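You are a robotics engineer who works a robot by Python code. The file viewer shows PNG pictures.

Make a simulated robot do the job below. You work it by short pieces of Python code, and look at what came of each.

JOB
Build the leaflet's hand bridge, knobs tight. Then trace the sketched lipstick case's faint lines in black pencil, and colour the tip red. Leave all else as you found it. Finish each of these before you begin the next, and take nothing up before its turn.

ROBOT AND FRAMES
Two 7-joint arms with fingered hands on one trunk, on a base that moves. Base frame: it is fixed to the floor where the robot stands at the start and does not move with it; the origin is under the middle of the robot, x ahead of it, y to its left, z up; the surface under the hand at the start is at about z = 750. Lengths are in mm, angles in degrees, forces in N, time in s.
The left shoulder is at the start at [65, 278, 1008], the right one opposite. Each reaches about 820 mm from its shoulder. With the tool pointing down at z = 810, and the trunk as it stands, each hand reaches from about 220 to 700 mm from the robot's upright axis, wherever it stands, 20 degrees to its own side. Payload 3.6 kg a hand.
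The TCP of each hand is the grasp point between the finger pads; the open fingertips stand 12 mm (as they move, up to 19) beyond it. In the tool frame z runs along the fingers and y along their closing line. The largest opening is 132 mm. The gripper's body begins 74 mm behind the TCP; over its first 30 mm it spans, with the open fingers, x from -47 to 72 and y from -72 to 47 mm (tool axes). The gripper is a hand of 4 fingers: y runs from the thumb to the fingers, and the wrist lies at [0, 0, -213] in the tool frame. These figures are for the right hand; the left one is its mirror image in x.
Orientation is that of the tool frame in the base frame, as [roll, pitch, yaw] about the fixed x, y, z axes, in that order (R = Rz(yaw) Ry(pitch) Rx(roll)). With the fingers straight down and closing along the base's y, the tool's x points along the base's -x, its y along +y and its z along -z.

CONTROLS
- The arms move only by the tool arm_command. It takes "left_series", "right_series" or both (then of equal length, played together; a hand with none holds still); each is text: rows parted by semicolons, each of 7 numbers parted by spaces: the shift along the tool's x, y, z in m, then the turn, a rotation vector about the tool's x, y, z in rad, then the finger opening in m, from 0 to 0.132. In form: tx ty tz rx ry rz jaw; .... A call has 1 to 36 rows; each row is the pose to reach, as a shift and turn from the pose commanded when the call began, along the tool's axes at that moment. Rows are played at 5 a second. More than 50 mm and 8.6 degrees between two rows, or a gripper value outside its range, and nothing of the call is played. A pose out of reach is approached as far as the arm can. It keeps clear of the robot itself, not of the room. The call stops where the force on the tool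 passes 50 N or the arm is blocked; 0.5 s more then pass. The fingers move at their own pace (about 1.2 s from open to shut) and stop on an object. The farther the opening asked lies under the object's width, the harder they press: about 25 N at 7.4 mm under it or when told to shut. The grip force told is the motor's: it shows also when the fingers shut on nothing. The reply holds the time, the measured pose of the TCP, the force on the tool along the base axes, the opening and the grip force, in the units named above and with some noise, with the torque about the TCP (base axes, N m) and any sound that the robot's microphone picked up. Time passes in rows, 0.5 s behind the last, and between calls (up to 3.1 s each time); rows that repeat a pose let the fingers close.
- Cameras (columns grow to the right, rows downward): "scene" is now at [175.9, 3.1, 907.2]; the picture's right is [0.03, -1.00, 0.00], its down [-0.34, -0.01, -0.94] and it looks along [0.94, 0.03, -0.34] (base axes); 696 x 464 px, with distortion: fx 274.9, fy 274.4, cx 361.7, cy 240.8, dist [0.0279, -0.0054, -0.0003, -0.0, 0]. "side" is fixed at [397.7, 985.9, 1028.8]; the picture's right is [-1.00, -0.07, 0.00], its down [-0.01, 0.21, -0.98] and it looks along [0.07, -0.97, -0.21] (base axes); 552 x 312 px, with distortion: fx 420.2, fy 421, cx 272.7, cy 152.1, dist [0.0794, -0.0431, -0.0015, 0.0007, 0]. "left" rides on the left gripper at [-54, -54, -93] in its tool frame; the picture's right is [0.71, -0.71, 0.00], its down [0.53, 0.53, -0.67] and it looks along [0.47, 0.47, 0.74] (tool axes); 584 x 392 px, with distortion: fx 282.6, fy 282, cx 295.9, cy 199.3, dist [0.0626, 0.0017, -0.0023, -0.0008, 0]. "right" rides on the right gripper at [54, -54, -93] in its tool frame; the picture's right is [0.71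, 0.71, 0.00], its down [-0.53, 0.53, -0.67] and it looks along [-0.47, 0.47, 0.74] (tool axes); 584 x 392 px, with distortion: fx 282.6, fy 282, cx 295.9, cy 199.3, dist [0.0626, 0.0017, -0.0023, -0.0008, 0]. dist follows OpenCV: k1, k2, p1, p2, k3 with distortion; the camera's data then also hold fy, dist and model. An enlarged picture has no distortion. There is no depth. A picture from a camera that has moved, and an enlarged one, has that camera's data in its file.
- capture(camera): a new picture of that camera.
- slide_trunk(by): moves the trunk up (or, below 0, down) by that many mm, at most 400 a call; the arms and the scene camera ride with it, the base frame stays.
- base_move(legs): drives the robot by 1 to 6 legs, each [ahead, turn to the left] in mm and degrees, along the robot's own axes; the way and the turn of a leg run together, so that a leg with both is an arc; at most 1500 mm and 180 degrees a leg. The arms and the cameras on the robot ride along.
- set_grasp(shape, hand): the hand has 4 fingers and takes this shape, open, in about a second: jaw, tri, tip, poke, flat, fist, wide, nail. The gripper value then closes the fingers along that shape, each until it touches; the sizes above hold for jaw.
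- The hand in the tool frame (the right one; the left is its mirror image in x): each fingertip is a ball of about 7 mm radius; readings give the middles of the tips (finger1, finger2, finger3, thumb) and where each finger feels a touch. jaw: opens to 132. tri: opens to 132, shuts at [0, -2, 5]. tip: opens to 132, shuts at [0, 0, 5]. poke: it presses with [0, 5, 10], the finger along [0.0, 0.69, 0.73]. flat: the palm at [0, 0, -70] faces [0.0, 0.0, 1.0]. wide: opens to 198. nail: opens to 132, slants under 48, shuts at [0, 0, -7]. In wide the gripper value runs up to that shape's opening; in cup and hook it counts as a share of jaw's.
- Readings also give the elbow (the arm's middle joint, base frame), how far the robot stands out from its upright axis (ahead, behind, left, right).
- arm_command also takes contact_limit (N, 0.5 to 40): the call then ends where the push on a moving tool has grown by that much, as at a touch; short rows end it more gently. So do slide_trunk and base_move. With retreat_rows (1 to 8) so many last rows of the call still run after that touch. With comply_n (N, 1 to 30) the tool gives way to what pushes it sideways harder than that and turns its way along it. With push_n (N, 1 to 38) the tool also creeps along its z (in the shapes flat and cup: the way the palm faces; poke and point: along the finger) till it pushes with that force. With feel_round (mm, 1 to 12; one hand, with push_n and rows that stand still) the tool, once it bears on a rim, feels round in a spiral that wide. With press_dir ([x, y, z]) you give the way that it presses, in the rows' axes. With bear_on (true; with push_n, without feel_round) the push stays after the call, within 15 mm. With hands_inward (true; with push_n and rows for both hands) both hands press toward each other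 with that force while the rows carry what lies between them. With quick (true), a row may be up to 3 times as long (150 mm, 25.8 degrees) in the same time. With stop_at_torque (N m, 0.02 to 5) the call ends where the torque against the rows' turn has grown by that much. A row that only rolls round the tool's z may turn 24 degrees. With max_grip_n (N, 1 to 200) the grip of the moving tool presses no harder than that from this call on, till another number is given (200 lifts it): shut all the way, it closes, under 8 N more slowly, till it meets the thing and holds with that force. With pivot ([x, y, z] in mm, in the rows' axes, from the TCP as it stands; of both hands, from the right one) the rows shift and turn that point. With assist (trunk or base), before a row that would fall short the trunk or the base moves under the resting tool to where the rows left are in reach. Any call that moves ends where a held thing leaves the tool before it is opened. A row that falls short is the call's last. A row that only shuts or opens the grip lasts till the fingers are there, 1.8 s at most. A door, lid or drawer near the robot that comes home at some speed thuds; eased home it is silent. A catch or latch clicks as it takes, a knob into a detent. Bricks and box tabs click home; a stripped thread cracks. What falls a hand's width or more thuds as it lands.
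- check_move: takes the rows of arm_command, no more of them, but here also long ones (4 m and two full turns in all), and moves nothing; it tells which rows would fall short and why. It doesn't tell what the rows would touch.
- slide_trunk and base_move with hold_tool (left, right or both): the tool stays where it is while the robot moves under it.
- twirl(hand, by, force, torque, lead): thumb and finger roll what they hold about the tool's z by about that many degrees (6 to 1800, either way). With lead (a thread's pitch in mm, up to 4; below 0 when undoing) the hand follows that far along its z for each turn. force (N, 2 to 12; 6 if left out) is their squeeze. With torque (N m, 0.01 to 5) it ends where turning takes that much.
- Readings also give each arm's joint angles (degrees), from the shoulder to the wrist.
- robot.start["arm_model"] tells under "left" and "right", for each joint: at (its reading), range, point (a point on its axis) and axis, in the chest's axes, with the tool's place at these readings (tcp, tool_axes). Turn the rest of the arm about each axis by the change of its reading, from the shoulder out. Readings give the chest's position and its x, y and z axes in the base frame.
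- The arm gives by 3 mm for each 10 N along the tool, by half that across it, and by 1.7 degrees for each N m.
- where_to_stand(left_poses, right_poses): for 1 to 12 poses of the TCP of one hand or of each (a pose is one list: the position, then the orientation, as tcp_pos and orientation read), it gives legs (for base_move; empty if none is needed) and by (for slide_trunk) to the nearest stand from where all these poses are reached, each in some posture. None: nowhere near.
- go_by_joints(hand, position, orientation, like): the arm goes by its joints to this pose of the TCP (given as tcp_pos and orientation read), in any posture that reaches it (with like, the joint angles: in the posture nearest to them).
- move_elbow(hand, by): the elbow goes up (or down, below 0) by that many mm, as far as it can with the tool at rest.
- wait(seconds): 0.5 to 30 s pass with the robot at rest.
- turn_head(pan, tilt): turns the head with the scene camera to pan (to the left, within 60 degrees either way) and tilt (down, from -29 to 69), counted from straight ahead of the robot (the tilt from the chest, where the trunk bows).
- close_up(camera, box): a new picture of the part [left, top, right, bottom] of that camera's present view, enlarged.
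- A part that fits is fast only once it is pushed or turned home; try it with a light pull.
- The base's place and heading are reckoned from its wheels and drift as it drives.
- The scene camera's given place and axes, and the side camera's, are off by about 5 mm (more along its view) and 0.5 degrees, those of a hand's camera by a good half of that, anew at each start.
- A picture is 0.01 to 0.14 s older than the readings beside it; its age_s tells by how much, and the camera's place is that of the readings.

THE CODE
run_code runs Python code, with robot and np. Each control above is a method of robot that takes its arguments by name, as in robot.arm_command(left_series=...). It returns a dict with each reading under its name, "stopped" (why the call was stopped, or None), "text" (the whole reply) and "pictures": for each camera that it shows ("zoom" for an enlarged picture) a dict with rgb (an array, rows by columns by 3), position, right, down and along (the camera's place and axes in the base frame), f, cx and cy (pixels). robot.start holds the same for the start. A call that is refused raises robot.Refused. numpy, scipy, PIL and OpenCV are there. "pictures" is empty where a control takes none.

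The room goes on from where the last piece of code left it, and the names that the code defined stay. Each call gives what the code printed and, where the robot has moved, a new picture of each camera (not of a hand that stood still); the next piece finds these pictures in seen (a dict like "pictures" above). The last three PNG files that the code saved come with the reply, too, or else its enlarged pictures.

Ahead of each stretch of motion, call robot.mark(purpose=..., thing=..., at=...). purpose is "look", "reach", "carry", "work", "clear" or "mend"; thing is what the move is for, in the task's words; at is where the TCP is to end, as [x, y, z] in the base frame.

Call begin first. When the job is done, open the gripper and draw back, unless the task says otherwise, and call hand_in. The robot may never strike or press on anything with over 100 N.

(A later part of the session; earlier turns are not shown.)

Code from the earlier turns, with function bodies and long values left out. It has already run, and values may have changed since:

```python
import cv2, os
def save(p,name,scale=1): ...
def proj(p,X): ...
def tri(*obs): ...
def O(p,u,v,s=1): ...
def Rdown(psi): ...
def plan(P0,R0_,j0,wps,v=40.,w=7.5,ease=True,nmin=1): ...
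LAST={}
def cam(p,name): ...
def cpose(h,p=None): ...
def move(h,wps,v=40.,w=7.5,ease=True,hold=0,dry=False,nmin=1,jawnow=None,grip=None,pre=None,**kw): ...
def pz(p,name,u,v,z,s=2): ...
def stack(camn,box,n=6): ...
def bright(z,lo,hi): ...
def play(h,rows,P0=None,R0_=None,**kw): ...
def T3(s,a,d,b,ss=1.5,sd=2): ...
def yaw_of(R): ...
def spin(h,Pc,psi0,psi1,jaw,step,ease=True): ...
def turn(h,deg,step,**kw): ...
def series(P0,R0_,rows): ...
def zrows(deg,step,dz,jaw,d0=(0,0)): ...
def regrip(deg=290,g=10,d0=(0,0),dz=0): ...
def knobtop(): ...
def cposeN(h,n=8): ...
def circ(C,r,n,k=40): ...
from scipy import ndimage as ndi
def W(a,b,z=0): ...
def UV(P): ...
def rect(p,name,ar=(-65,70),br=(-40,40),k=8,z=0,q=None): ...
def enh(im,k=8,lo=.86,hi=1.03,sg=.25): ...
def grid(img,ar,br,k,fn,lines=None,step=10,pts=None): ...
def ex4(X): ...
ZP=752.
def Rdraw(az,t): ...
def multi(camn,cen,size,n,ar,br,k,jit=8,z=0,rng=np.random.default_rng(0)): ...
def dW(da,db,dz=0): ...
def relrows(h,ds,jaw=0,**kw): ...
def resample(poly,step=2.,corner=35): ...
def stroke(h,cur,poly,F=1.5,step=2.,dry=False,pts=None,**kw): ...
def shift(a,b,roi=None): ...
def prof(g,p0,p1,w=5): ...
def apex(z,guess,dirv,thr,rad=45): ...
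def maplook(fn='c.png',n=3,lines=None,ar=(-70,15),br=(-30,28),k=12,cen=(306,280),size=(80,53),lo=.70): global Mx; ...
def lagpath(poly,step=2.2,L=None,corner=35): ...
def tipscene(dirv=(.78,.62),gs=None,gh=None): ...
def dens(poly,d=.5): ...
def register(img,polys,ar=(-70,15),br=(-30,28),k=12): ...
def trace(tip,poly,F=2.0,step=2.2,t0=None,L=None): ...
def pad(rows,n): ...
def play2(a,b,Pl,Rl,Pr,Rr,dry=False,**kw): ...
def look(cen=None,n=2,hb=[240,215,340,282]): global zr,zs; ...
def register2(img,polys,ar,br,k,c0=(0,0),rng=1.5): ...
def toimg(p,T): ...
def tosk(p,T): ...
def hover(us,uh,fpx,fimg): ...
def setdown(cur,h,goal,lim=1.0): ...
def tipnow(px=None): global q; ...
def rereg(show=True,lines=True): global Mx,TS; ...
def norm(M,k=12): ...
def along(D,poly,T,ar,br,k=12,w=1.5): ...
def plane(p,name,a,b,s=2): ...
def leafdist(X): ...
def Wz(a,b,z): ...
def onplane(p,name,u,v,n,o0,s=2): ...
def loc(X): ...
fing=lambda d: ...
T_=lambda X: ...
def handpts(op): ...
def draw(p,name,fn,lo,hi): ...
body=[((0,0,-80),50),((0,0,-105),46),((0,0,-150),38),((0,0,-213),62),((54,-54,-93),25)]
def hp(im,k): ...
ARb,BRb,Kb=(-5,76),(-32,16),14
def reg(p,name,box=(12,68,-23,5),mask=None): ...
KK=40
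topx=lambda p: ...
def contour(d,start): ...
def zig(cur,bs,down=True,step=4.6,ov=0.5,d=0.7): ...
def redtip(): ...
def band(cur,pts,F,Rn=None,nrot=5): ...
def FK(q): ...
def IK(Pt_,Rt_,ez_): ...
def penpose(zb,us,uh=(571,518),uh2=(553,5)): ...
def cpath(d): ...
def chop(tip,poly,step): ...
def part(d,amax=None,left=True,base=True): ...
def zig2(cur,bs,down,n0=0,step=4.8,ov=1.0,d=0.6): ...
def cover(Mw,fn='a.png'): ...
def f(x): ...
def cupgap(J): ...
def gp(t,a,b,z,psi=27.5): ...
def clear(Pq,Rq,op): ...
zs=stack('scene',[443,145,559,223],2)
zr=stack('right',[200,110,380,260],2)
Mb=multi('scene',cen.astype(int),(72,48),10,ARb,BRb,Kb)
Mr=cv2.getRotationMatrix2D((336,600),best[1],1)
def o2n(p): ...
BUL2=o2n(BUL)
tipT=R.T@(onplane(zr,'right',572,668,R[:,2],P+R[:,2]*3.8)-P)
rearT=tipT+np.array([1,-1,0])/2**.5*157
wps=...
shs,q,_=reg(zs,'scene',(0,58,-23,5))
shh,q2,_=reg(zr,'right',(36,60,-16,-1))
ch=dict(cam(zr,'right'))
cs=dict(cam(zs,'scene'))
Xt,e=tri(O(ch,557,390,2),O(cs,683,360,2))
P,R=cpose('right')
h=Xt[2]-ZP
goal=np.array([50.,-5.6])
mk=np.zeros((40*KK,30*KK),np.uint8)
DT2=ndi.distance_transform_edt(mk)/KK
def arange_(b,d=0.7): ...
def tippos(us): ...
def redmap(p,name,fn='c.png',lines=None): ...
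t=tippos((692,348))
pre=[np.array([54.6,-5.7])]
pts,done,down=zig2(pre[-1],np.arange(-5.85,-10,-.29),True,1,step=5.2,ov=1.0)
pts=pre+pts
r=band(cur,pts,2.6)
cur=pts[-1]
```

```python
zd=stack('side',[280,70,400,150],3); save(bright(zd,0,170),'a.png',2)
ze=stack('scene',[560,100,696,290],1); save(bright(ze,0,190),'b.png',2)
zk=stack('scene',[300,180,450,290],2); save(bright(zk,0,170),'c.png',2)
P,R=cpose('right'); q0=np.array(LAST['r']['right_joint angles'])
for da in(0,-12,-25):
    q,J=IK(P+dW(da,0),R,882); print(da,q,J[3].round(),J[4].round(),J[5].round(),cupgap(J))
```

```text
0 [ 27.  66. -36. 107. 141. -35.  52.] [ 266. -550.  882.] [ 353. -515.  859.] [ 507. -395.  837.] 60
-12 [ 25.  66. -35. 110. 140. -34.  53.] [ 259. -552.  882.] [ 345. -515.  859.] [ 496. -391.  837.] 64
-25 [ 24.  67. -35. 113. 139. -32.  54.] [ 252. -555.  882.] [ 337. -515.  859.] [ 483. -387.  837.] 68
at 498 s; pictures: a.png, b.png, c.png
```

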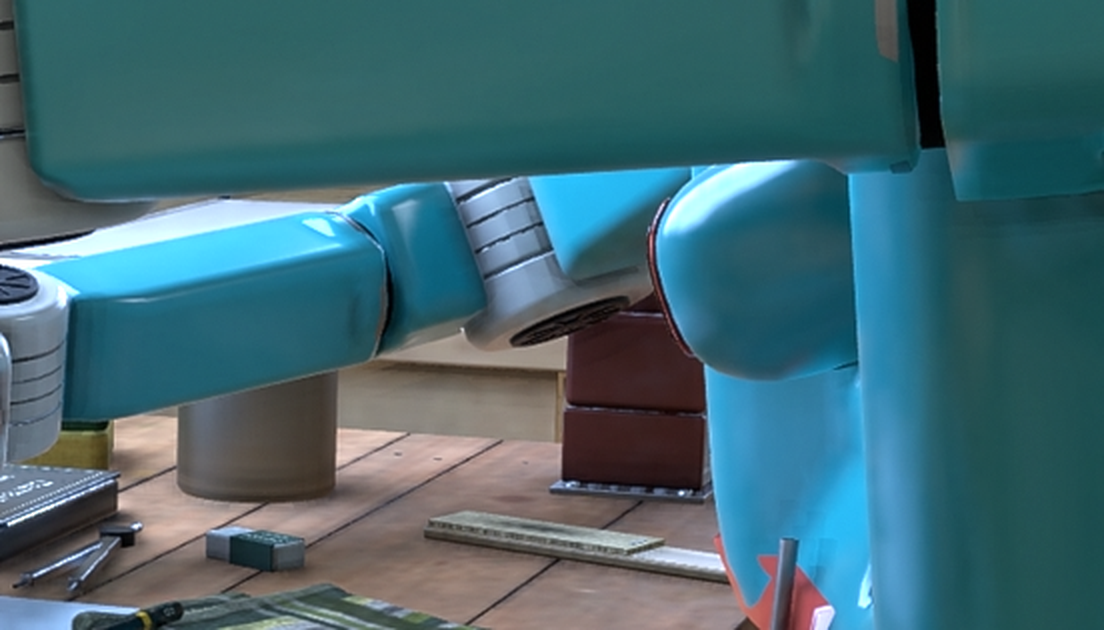

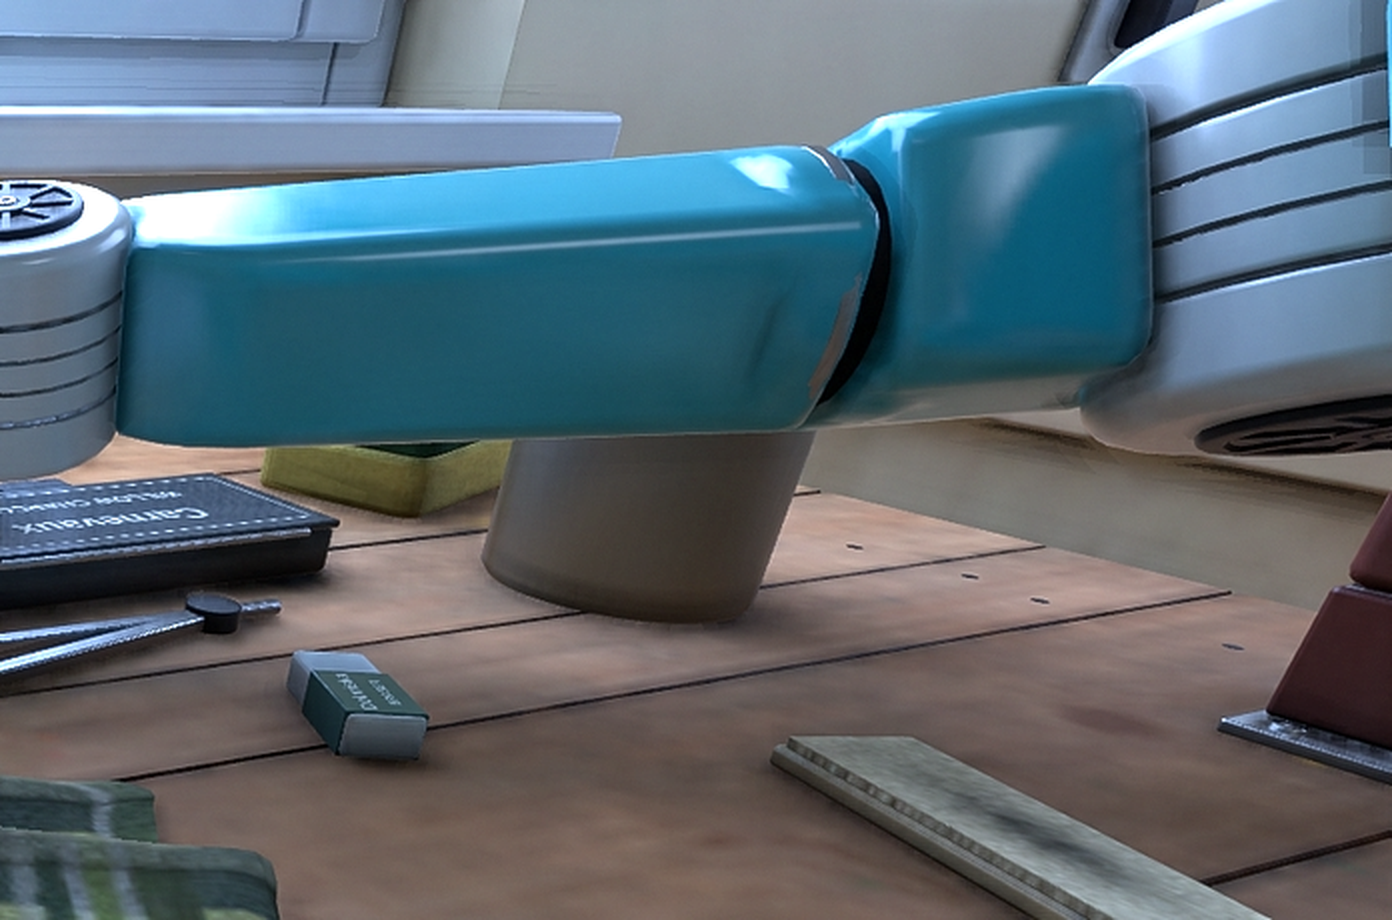

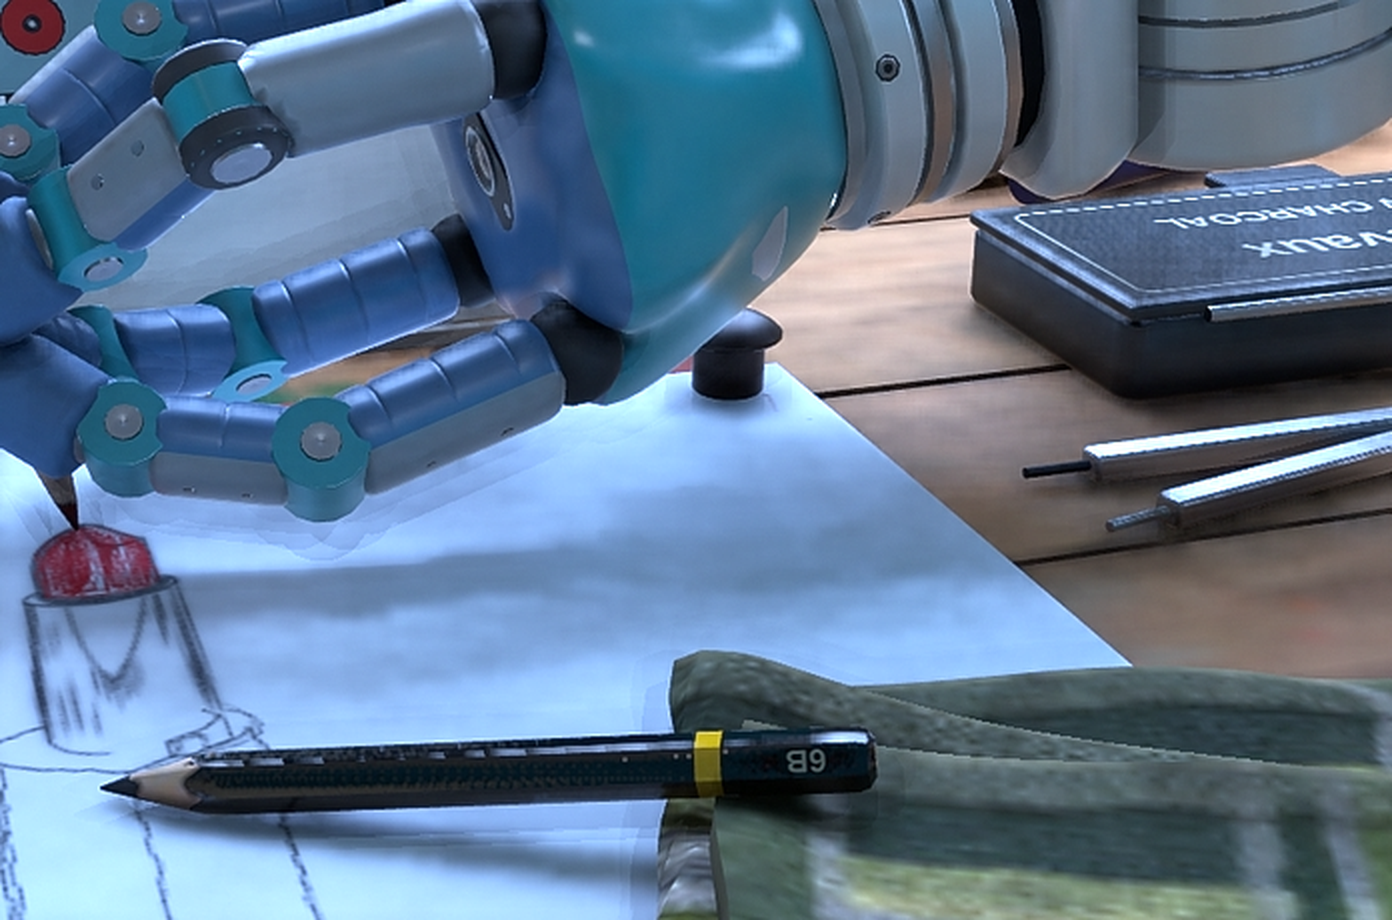

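```python
cs=cam(ze,'scene'); cd=cam(zd,'side')
for nm,u in [('plate corner',(1220,727)),('body corner',(1268,716)),('body edge',(1390,750))]:
    print(nm,pz(ze,'scene',*u,752.5).round())
X,e=tri(O(cs,1220,724,2),O(cd,552,488,2)); print(X,e)
X1,e=tri(O(cs,1268,712,2),O(cd,562,478,2)); print(X1,e)
for u in [(562,478),(700,490),(567,405),(570,340),(600,312),(660,312)]:
    print(u,onplane(zd,'side',*u,np.array([0,1.,0]),X1).round())
for u in [(470,335),(500,350),(600,318),(655,280)]:
    print('elbow',u,onplane(zd,'side',*u,np.array([0,1.,0]),np.array([0,-555.,0])).round())
for k_ in ['s60','s61','s62','s63','s64','s65','s66','r60','r61','r66']:
    v=globals()[k_]; print(k_,np.round(v['position']),np.round(v['along'],2),round(v['f']))
ze2=stack('scene',[640,60,696,240],1); save(bright(ze2,0,190),'b.png',2)
```

```text
plate corner [ 253. -580.  752.]
body corner [ 246. -600.  752.]
body edge [ 225. -594.  752.]
[ 253.4  -583.21  752.25] [0.1, 0.1]
[ 247.04 -598.37  754.24] [0.6, 0.6]
(562, 478) [ 247. -598.  755.]
(700, 490) [ 182. -598.  750.]
(567, 405) [ 246. -598.  790.]
(570, 340) [ 246. -598.  821.]
(600, 312) [ 233. -598.  835.]
(660, 312) [ 204. -598.  835.]
elbow (470, 335) [ 296. -555.  829.]
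elbow (500, 350) [ 282. -555.  822.]
elbow (600, 318) [ 237. -555.  837.]
elbow (655, 280) [ 213. -555.  855.]
s60 [261. -59. 910.] [ 0.72 -0.56 -0.41] 1405
s61 [261. -59. 910.] [ 0.72 -0.56 -0.41] 1885
s62 [261. -59. 911.] [ 0.72 -0.56 -0.41] 1358
s63 [261. -59. 911.] [ 0.72 -0.56 -0.41] 1581
s64 [261. -59. 911.] [ 0.72 -0.56 -0.41] 796
s65 [261. -59. 911.] [ 0.72 -0.56 -0.41] 1581
s66 [261. -59. 908.] [ 0.72 -0.56 -0.41] 1885
r60 [ 495. -241.  925.] [ 0.05  0.34 -0.94] 1654
r61 [ 495. -241.  925.] [ 0.05  0.34 -0.94] 1195
r66 [ 656. -452.  979.] [-0.21 -0.63 -0.75] 1057
at 498 s; pictures: b.png
```

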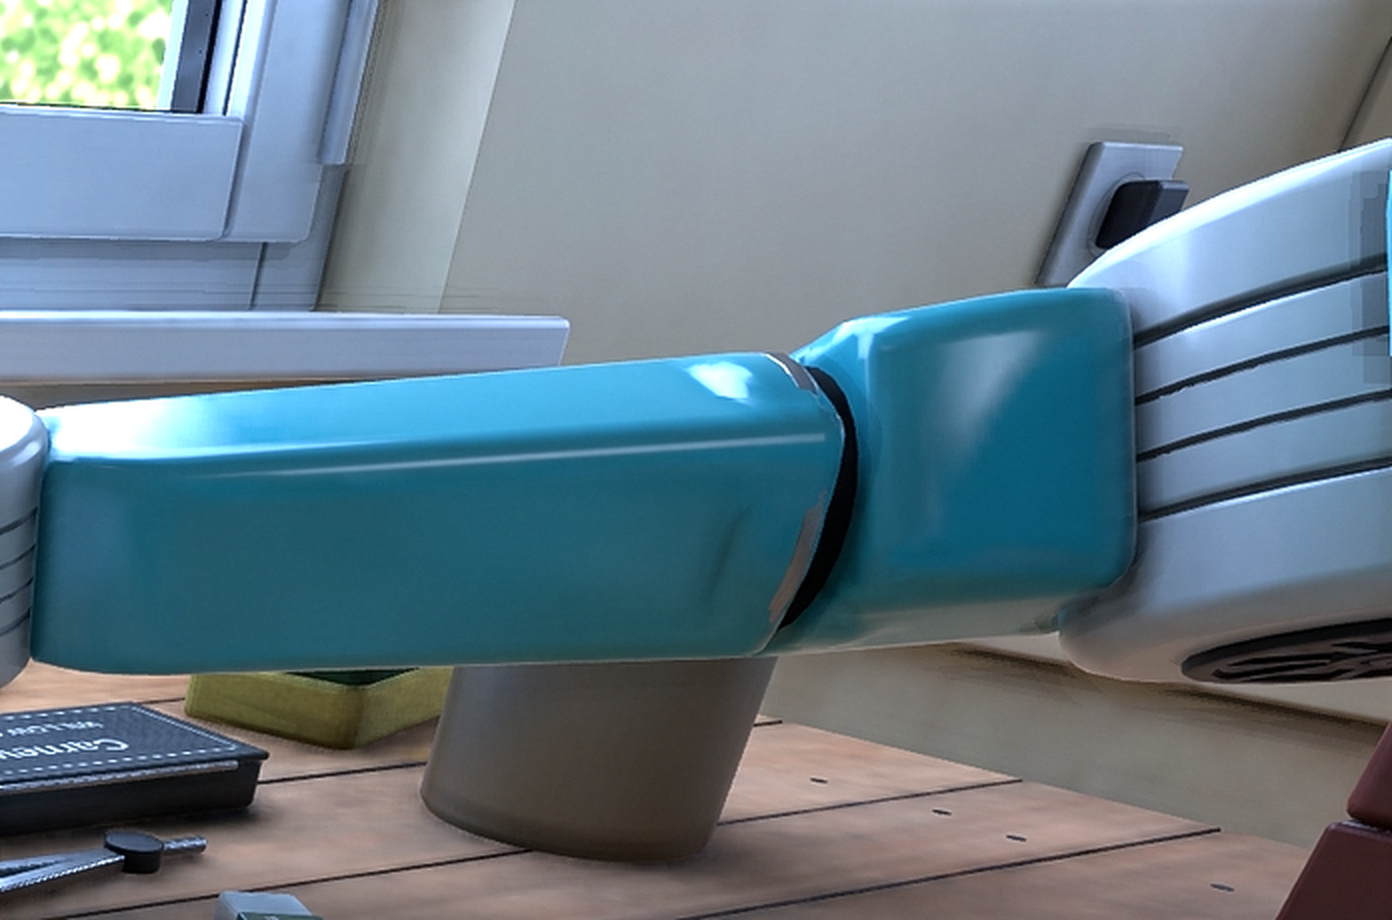

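```python
P,R=cpose('right'); X0,RX0,J0=FK(q0); tp0=X0+RX0@tipT; print(J0[3],LAST['r']['right_elbow'])
def shgap(E): 
    return round(float(np.hypot(max(E[0]-247,0),E[1]+598)),1)
for az in(-107,-103,-100,-97):
  for ez_ in(865,880):
    Rq=Rdraw(az,77)@Rdraw(-107,77).T@RX0; out=[]
    for tp in[(32.5,-9),(33,-14),(39.5,-7.6),(56,-9),(51,-15)]:
        q,J=IK(tp0+dW(tp[0]-56.5,tp[1]+7.5)-Rq@tipT,Rq,ez_); out.append((shgap(J[3]),cupgap(J)))
    print(az,ez_,out)
```

```text
[ 264.28 -549.56  880.39] [263.8, -547.2, 882.0]
-107 865 [(48.6, 71), (47.5, 70), (50.4, 68), (54.5, 62), (50.9, 63)]
-107 880 [(43.2, 68), (41.9, 68), (45.5, 66), (50.5, 61), (46.0, 61)]
-103 865 [(52.1, 66), (50.6, 65), (54.8, 63), (60.6, 58), (55.8, 59)]
-103 880 [(47.7, 64), (45.7, 63), (50.9, 62), (57.5, 57), (51.9, 58)]
-100 865 [(56.1, 62), (54.2, 61), (59.5, 60), (66.4, 56), (60.8, 56)]
-100 880 [(52.5, 61), (50.1, 60), (56.4, 59), (63.8, 55), (57.6, 55)]
-97 865 [(61.3, 60), (59.1, 59), (65.3, 58), (73.2, 54), (67.0, 54)]
-97 880 [(58.4, 59), (55.7, 58), (62.8, 57), (71.0, 54), (64.4, 54)]
at 498 s; pictures: none, as the robot has not moved
```

```python
t=tippos((691,360)); cur=t+np.array([.4,0])
def legs(cur,wp,step=5.0):
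    pts=[];p=np.array(cur,float)
    for q in wp:
        q=np.array(q,float); n=max(1,int(np.ceil(np.linalg.norm(q-p)/step)))
        for i in range(1,n+1):
            x=p+(q-p)*i/n
            if abs(q[0]-p[0])>3*abs(q[1]-p[1]): x[1]=q[1]
            pts.append(x)
        p=q
    return pts
pts=legs(cur,[(31.9,-7.8),(41.2,-7.4),(32.2,-7.0),(39.4,-6.55),(32.5,-6.0),(32.6,-5.2),(32.6,-8),(32.8,-11),(33.3,-8),(33.2,-5.5),(32.4,-8.1),(52.3,-8.1),(32.4,-8.4),(52,-8.7),(33.0,-9.0)])
print(len(pts)); assert len(pts)<=36
dRt=Rdraw(-101,77)@Rdraw(-107,77).T; AZ=-101
robot.mark(purpose='work',thing='lipstick tip (colour red)',at=(cpose('right')[0]+dW(*(pts[-1]-cur))).round().tolist())
r=band(cur,pts,2.6,dRt,nrot=3); cur=pts[-1]
look(n=4,hb=[240,205,340,272]); im=redmap(zs,'scene'); J=FK(np.array(r['right_joint angles']))[2]; print(cur,cupgap(J),shgap(J[3]))
```

```text
tip [56.17 -7.62] [0.29 0.5 ] 0.99
35
t=505.1 stopped=None
right pos [544.0, -190.8, 788.8] ori [-108.0, -43.3, 1.4] F [0.7, 0.3, 2.6] M [-0.02, -0.01, -0.02] w 11.6 gf 23.8
  cam pose [ 544.88 -189.69  788.04] [-108.1, -43.37, 1.49] | tips [[10.1, -0.3, 4.5], [0.3, 9.3, 4.0], [-9.8, 0.2, 3.9], [0.6, -9.8, 3.8]] {'right_touch': [[6.6, -1.9, 4.4], [-1.6, 7.2, 3.8], [-6.9, 1.6, 4.1], [1.6, -6.8, 4.4]]}
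[259.6, -550.7, 873.1] [25.5, 64.6, -33.6, 108.0, 139.4, -41.3, 52.6] [0.4, 0.4, 5.2] 6
reg [0.14 0.57] 0.99
[33. -9.] 62 51.5
at 505 s; pictures: scene, right, side, a.png, b.png, c.png
```

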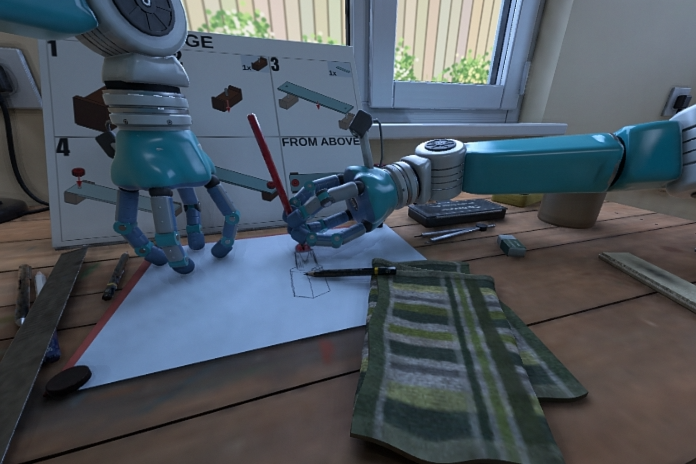

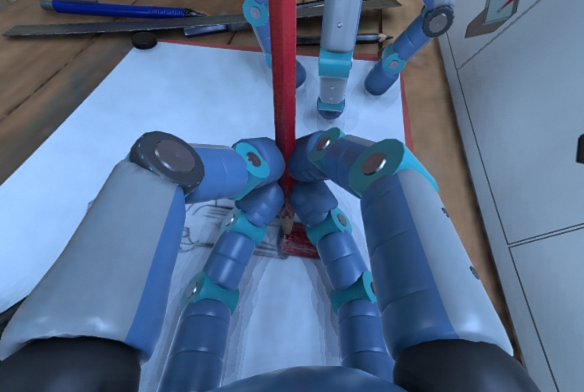

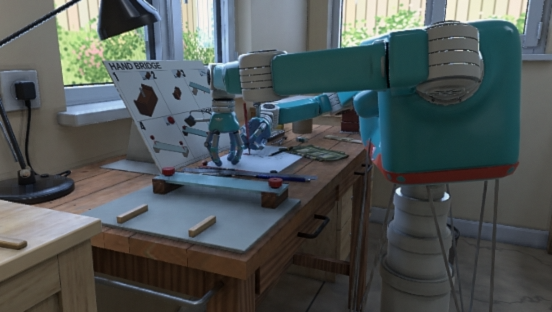

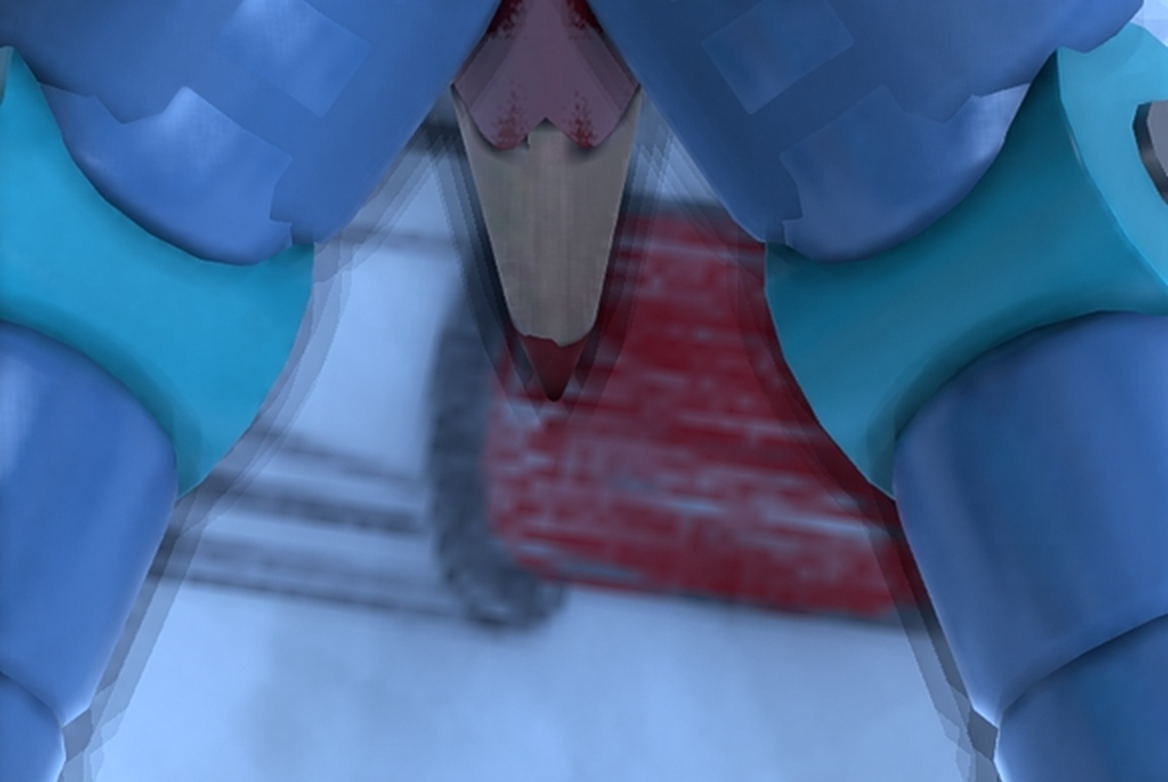

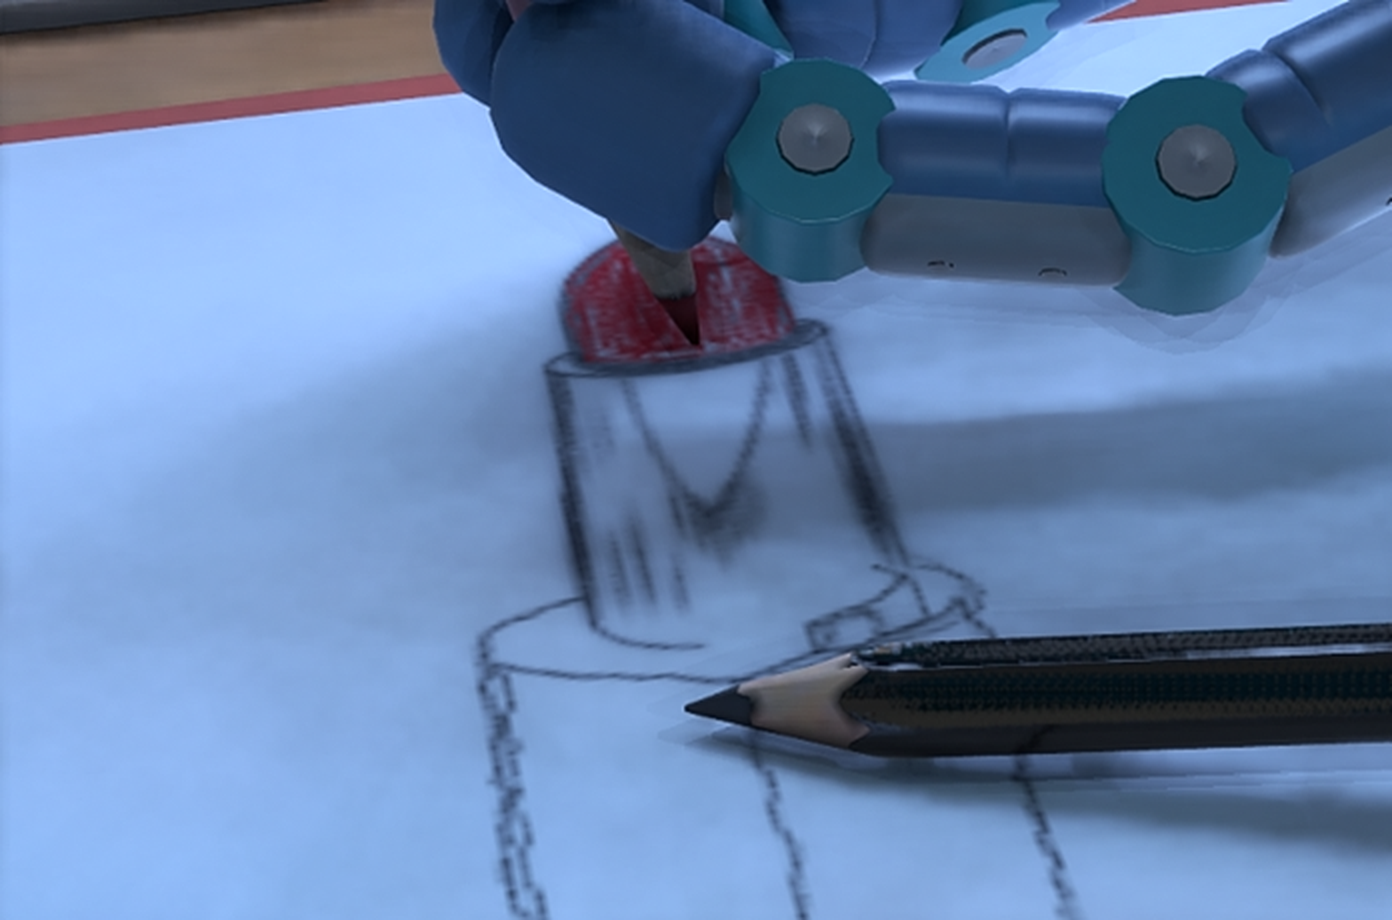

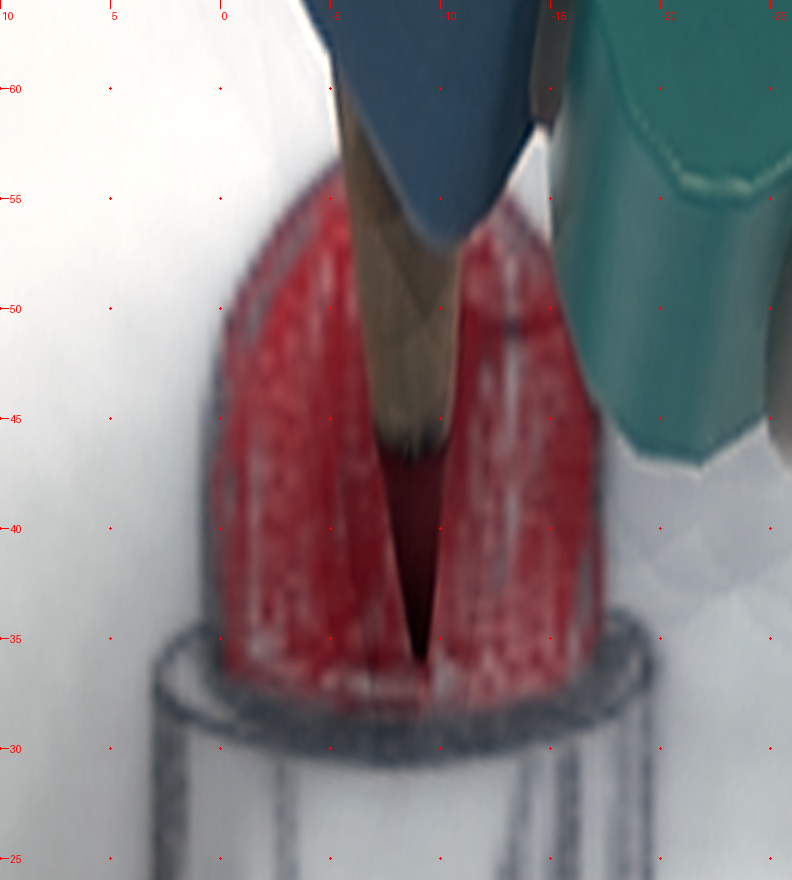

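```python
t=tippos((696,346)); cur=t+np.array([-.4,0])
pts=legs(cur,[(32.3,-8.6),(32.3,-5.4),(32.5,-9.6),(52,-9.4),(56.7,-9.9),(53.9,-12.6),(51.0,-15.3),(53.4,-12.6),(55.8,-10.2),(53.2,-13.15),(33.0,-13.15),(52,-13.45),(32.6,-12.85),(48,-12.2),(33.4,-11.6)],step=5.2)
print(len(pts)); assert len(pts)<=36
robot.mark(purpose='work',thing='lipstick tip (colour red)',at=(cpose('right')[0]+dW(*(pts[-1]-cur))).round().tolist())
r=band(cur,pts,2.6); cur=pts[-1]
look(n=4,hb=[240,205,340,272]); im=redmap(zs,'scene'); J=FK(np.array(r['right_joint angles']))[2]; print(cur,cupgap(J),shgap(J[3]))
```

```text
tip [33.67 -9.08] [0.14 0.57] 0.99
31
t=511.8 stopped=None
right pos [544.9, -192.2, 788.0] ori [-108.0, -43.3, 1.4] F [0.1, -0.5, 2.9] M [-0.02, -0.02, -0.01] w 11.6 gf 24.1
  cam pose [ 542.75 -191.94  788.74] [-108.21, -43.37, 1.52] | tips [[10.1, -0.3, 4.5], [0.3, 9.3, 4.0], [-9.8, 0.2, 3.9], [0.6, -9.8, 3.8]] {'right_touch': [[6.9, -1.6, 3.4], [-1.6, 6.5, 3.8], [-7.7, 2.7, 3.8], [2.2, -7.3, 3.7]]}
[258.7, -545.1, 871.1] [24.5, 64.1, -32.1, 108.0, 138.3, -42.2, 53.3] [0.2, 0.6, 6.7] 6
reg [0.21 0.43] 0.99
[ 33.4 -11.6] 62 51.2
at 512 s; pictures: scene, side, a.png, b.png, c.png
```

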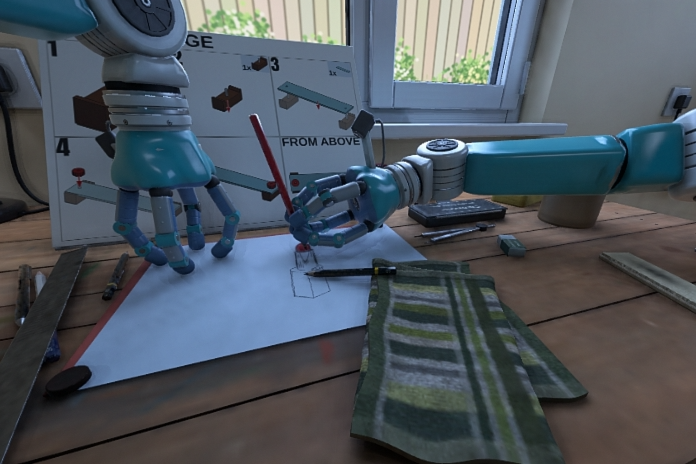

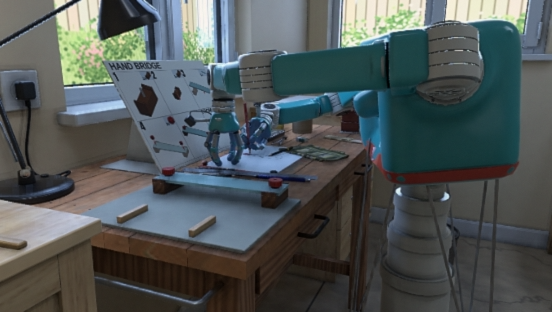

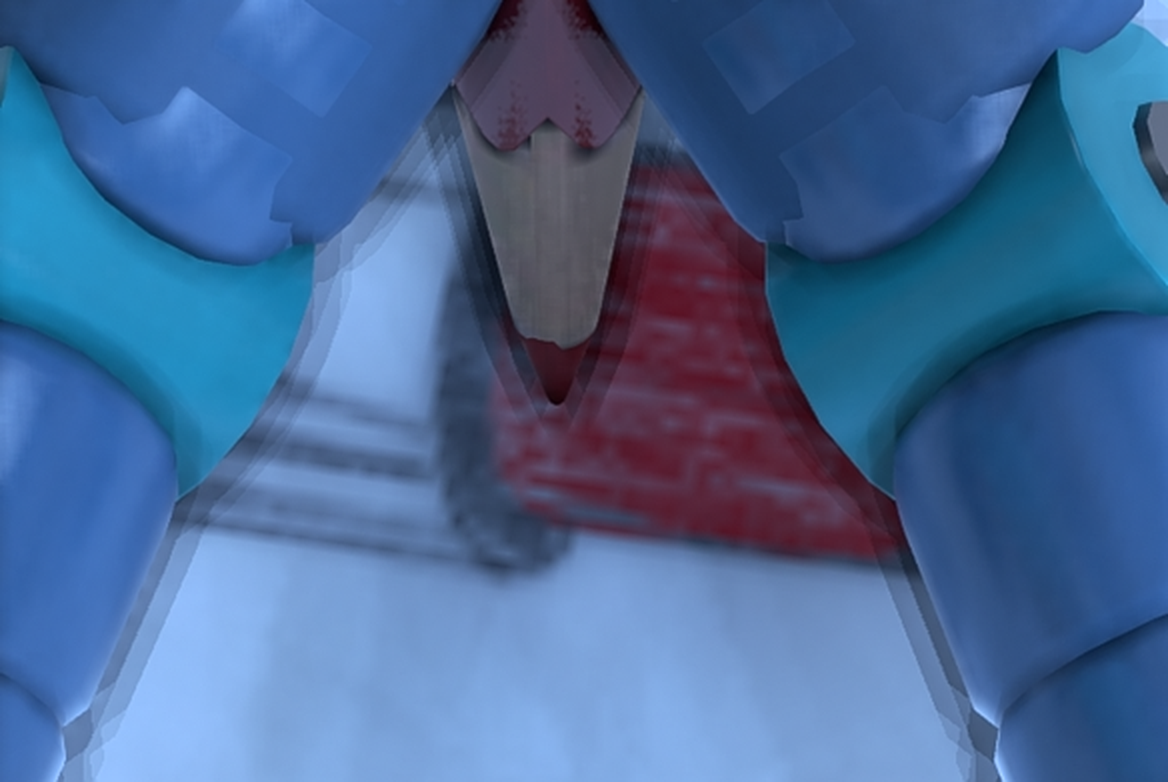

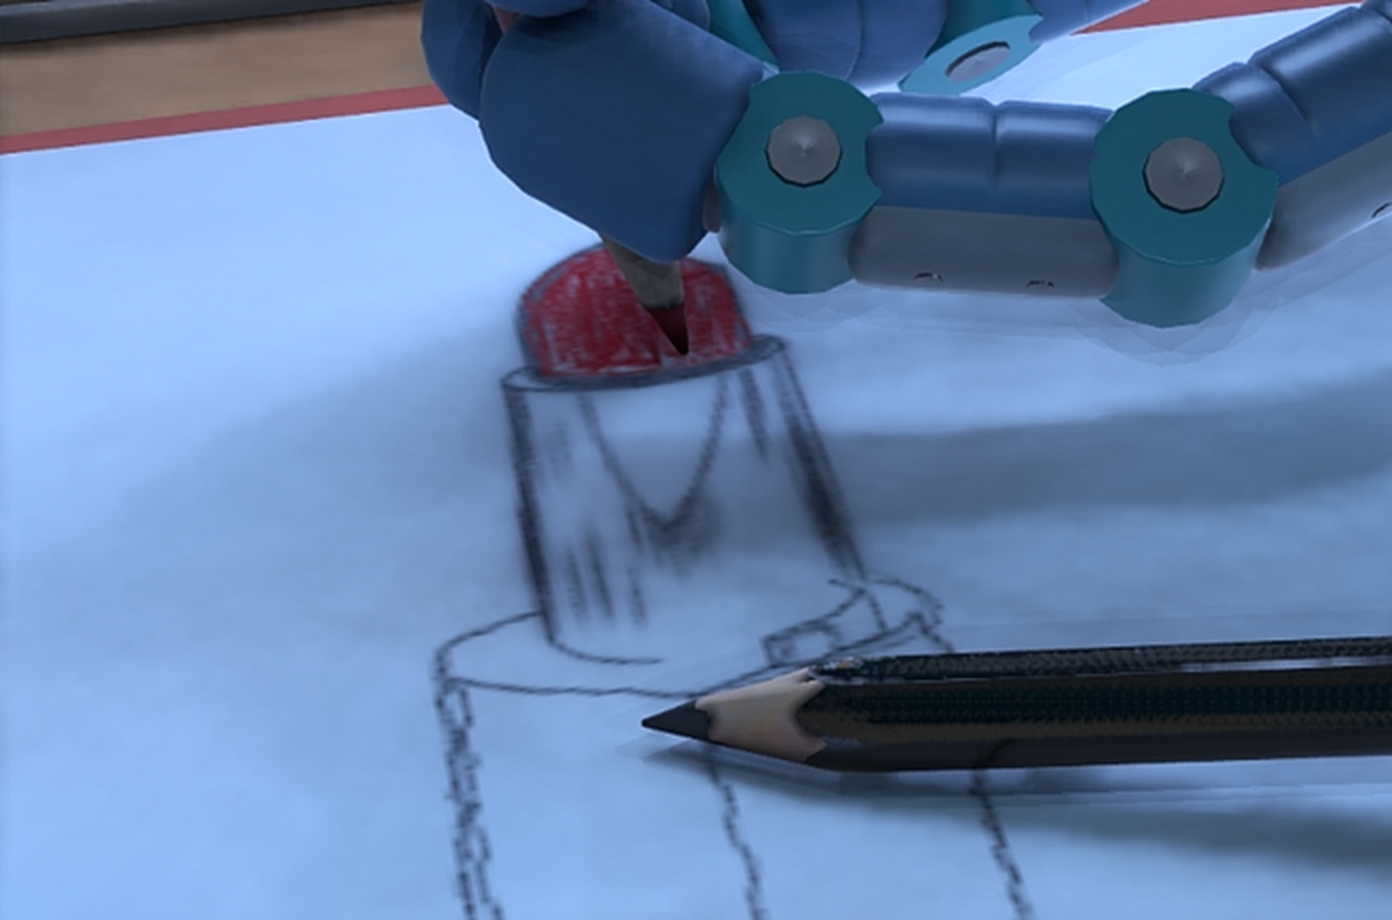

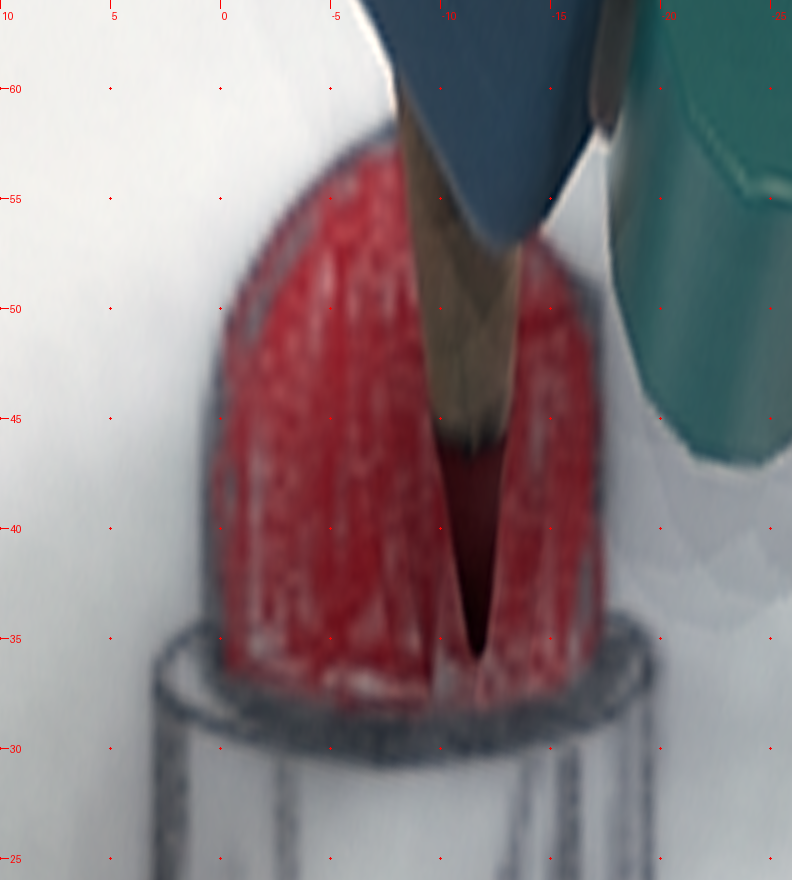

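```python
P,R=cpose('right'); Rq=Rdown(27.2)
wps=[(P+dW(2,0,14),R,0),(P+dW(12,-2,42),Rdraw(-101,64),0),(Wz(70,-90,835),Rdraw(-104,18),0),(Wz(108,-340,828),Rq,0),(Wz(255,-350,800),Rq,0)]
rows=plan(P,R,0,wps,v=40,w=7.5); rows=[(P+dW(0,-.3,1.5),R,0),(P+dW(0,-.4,5),R,0)]+rows[0:]
s=series(P,R,rows); print(len(rows),robot.check_move(right_series=s)['text'])
for Pq,Rq_,_ in rows:
    tp=Pq+Rq_@tipT; rr_=Pq+Rq_@rearT; cm=Pq+Rq_@[54,-54,-93]
    lf=min(np.min(leafdist(Pq+Rq_@np.array(q)))-r_ for q,r_ in body)
    print(UV(Pq).round(),round(Pq[2]),'tip',UV(tp).round(),round(tp[2]),'rear',UV(rr_).round(),round(rr_[2]),'cam',UV(cm).round(),round(cm[2]),'leaf',round(float(lf)),round(float(leafdist(rr_))),clear(Pq,Rq_,8)[1:])
print(leafdist(W(100,-100,10)),leafdist(W(130,-100,10)),leafdist(W(170,-100,10)))
```

```text
22 every row is in reach
right fingertips at the last pose, as now bent (base frame): [[648.0, -586.0, 794.0], [644.0, -598.0, 794.0], [631.0, -595.0, 794.0], [635.0, -582.0, 794.0]]
[32. -7.] 790 tip [ 31. -12.] 753 rear [27. 23.] 905 cam [ 43. -79.] 886 leaf 75 189 [297.1, 268.2]
[32. -7.] 794 tip [ 31. -12.] 756 rear [27. 23.] 909 cam [ 43. -79.] 889 leaf 77 191 [297.0, 268.1]
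[35. -7.] 806 tip [ 35. -12.] 768 rear [30. 24.] 921 cam [ 46. -78.] 902 leaf 80 194 [296.2, 268.2]
[40. -8.] 821 tip [ 41. -18.] 784 rear [33. 37.] 931 cam [ 49. -67.] 925 leaf 91 196 [294.0, 266.2]
[ 47. -18.] 831 tip [ 48. -32.] 796 rear [37. 41.] 934 cam [ 54. -63.] 942 leaf 95 194 [287.0, 257.2]
[ 49. -25.] 832 tip [ 51. -44.] 799 rear [38. 46.] 927 cam [ 54. -56.] 948 leaf 98 189 [284.4, 252.5]
[ 53. -38.] 832 tip [ 55. -60.] 802 rear [42. 45.] 918 cam [ 56. -55.] 951 leaf 100 182 [278.5, 244.8]
[ 57. -50.] 833 tip [ 59. -77.] 806 rear [45. 42.] 907 cam [ 58. -52.] 953 leaf 101 174 [275.0, 239.6]
[ 62. -66.] 834 tip [ 65. -96.] 810 rear [50. 35.] 896 cam [ 61. -53.] 953 leaf 101 165 [270.5, 233.6]
[ 67. -85.] 834 tip [  70. -118.] 814 rear [55. 23.] 883 cam [ 65. -58.] 951 leaf 100 154 [264.8, 226.5]
[  72. -105.] 834 tip [  74. -139.] 819 rear [59.  9.] 869 cam [ 68. -63.] 947 leaf 100 143 [256.6, 220.6]
[  78. -141.] 834 tip [  80. -176.] 821 rear [ 67. -25.] 859 cam [ 74. -90.] 943 leaf 96 132 [227.6, 193.9]
[  83. -179.] 833 tip [  85. -215.] 821 rear [ 74. -61.] 853 cam [  80. -123.] 939 leaf 96 123 [193.6, 163.6]
[  89. -217.] 831 tip [  91. -253.] 822 rear [ 81. -98.] 846 cam [  86. -156.] 935 leaf 104 114 [160.9, 131.6]
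[  95. -254.] 830 tip [  96. -292.] 823 rear [  87. -136.] 839 cam [  92. -189.] 931 leaf 118 104 [130.3, 99.6]
[ 101. -292.] 829 tip [ 101. -330.] 823 rear [  94. -173.] 833 cam [  98. -222.] 927 leaf 127 96 [97.8, 70.8]
[ 112. -328.] 827 tip [ 112. -366.] 823 rear [ 107. -209.] 823 cam [ 110. -252.] 920 leaf 131 95 [65.8, 53.0]
[ 146. -343.] 821 tip [ 146. -380.] 817 rear [ 141. -223.] 817 cam [ 143. -266.] 914 leaf 117 81 [43.7, 67.3]
[ 183. -345.] 814 tip [ 184. -383.] 810 rear [ 179. -226.] 810 cam [ 181. -269.] 907 leaf 100 69 [29.8, 99.0]
[ 221. -348.] 806 tip [ 221. -385.] 803 rear [ 216. -229.] 803 cam [ 219. -271.] 899 leaf 91 76 [15.9, 133.6]
[ 246. -349.] 802 tip [ 246. -387.] 798 rear [ 241. -230.] 798 cam [ 243. -273.] 895 leaf 92 88 [6.3, 156.8]
[ 255. -350.] 800 tip [ 255. -388.] 796 rear [ 250. -231.] 796 cam [ 253. -274.] 893 leaf 93 94 [4.3, 165.4]
56.51763347089807 30.15181607505173 5.002607119410124
at 512 s; pictures: scene, side
```

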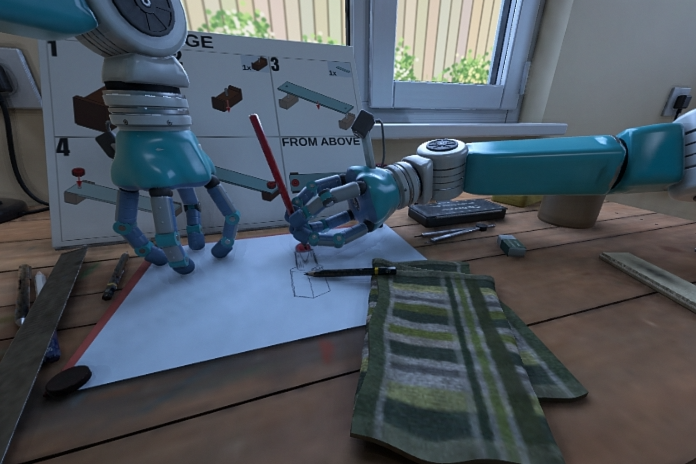

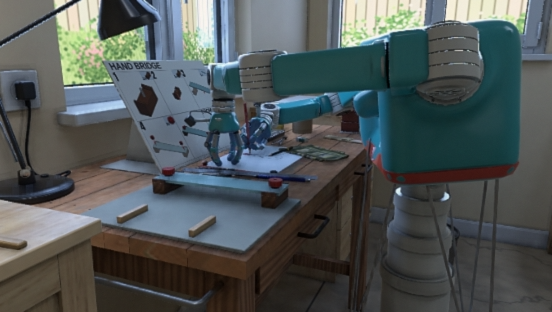

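```python
P,R=cpose('right')
wps=[(P+dW(2,0,14),R,0),(P+dW(14,-6,44),Rdraw(-101,64),0),(Wz(70,-100,836),Rdraw(-104,18),0),(Wz(108,-340,828),Rq,0),(Wz(255,-350,800),Rq,0)]
rows=[(P+dW(0,-.3,1.5),R,0),(P+dW(0,-.4,5),R,0)]+plan(P+dW(0,-.4,5),R,0,wps,v=40,w=7.5)
robot.mark(purpose='carry',thing='red pencil (back to its place)',at=wps[-1][0].round().tolist())
r=play('right',rows,P,R); print(r['right_elbow'],r['left_ft_force'],r['left_tcp_pos'])
zs=stack('scene',[350,130,530,230],2); save(bright(zs,0,190),'a.png',2)
sc=cam(robot.capture(camera='scene')['pictures']['scene'],'scene')
cen=proj(sc,W(26,-6))[0].round()
Md=multi('scene',cen.astype(int),(72,48),8,ARb,BRb,Kb)
A=hp(Mb,Kb); B=hp(Md,Kb); r0,r1=int((76-31)*Kb),int((76-2)*Kb); c0,c1=int((16-4)*Kb),int((16+22)*Kb)
res=cv2.matchTemplate(B.astype(np.float32),A[r0:r1,c0:c1].astype(np.float32),cv2.TM_CCOEFF_NORMED); y,x=np.unravel_index(res.argmax(),res.shape); print(res.max(),x-c0,y-r0)
M2_=Mr.copy(); M2_[:,2]-=Mr[:,:2]@np.array([x-c0,y-r0])
red,m=cover(cv2.warpAffine(Md.astype(np.float32),M2_,B.shape[::-1],borderMode=cv2.BORDER_REPLICATE),'c.png')
out=ndi.binary_dilation(m,iterations=int(1*Kb)); print('red more than 1 mm outside, mm2:',((red>.15)&~out)[:int(60*Kb)].sum()/Kb**2)
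```

```text
t=516.5 stopped=None
right pos [637.9, -589.9, 797.5] ori [-179.6, -0.1, 27.3] F [0.6, 0.4, -0.3] M [-0.01, -0.03, -0.01] w 11.6 gf 23.8
  cam pose [ 637.77 -591.11  798.15] [-179.63, -0.11, 27.26] | tips [[8.5, -0.2, 4.0], [0.3, 9.3, 4.0], [-9.8, 0.2, 3.9], [0.6, -9.8, 3.8]] {'right_touch': [[6.7, -1.9, 3.7], [-1.9, 6.1, 3.2], [-6.9, 2.1, 4.2], [2.5, -6.8, 3.8]]}
[356.0, -535.0, 1019.0] [-0.7, -0.3, 5.4] [597.2, -82.4, 764.0]
0.9990231 -10 -5
share with redness over .15,.3,.45: [np.float64(0.979), np.float64(0.922), np.float64(0.775)] mean 0.55 top 0.73
red more than 1 mm outside, mm2: 0.0
at 517 s; pictures: scene, right, side, a.png, c.png
```

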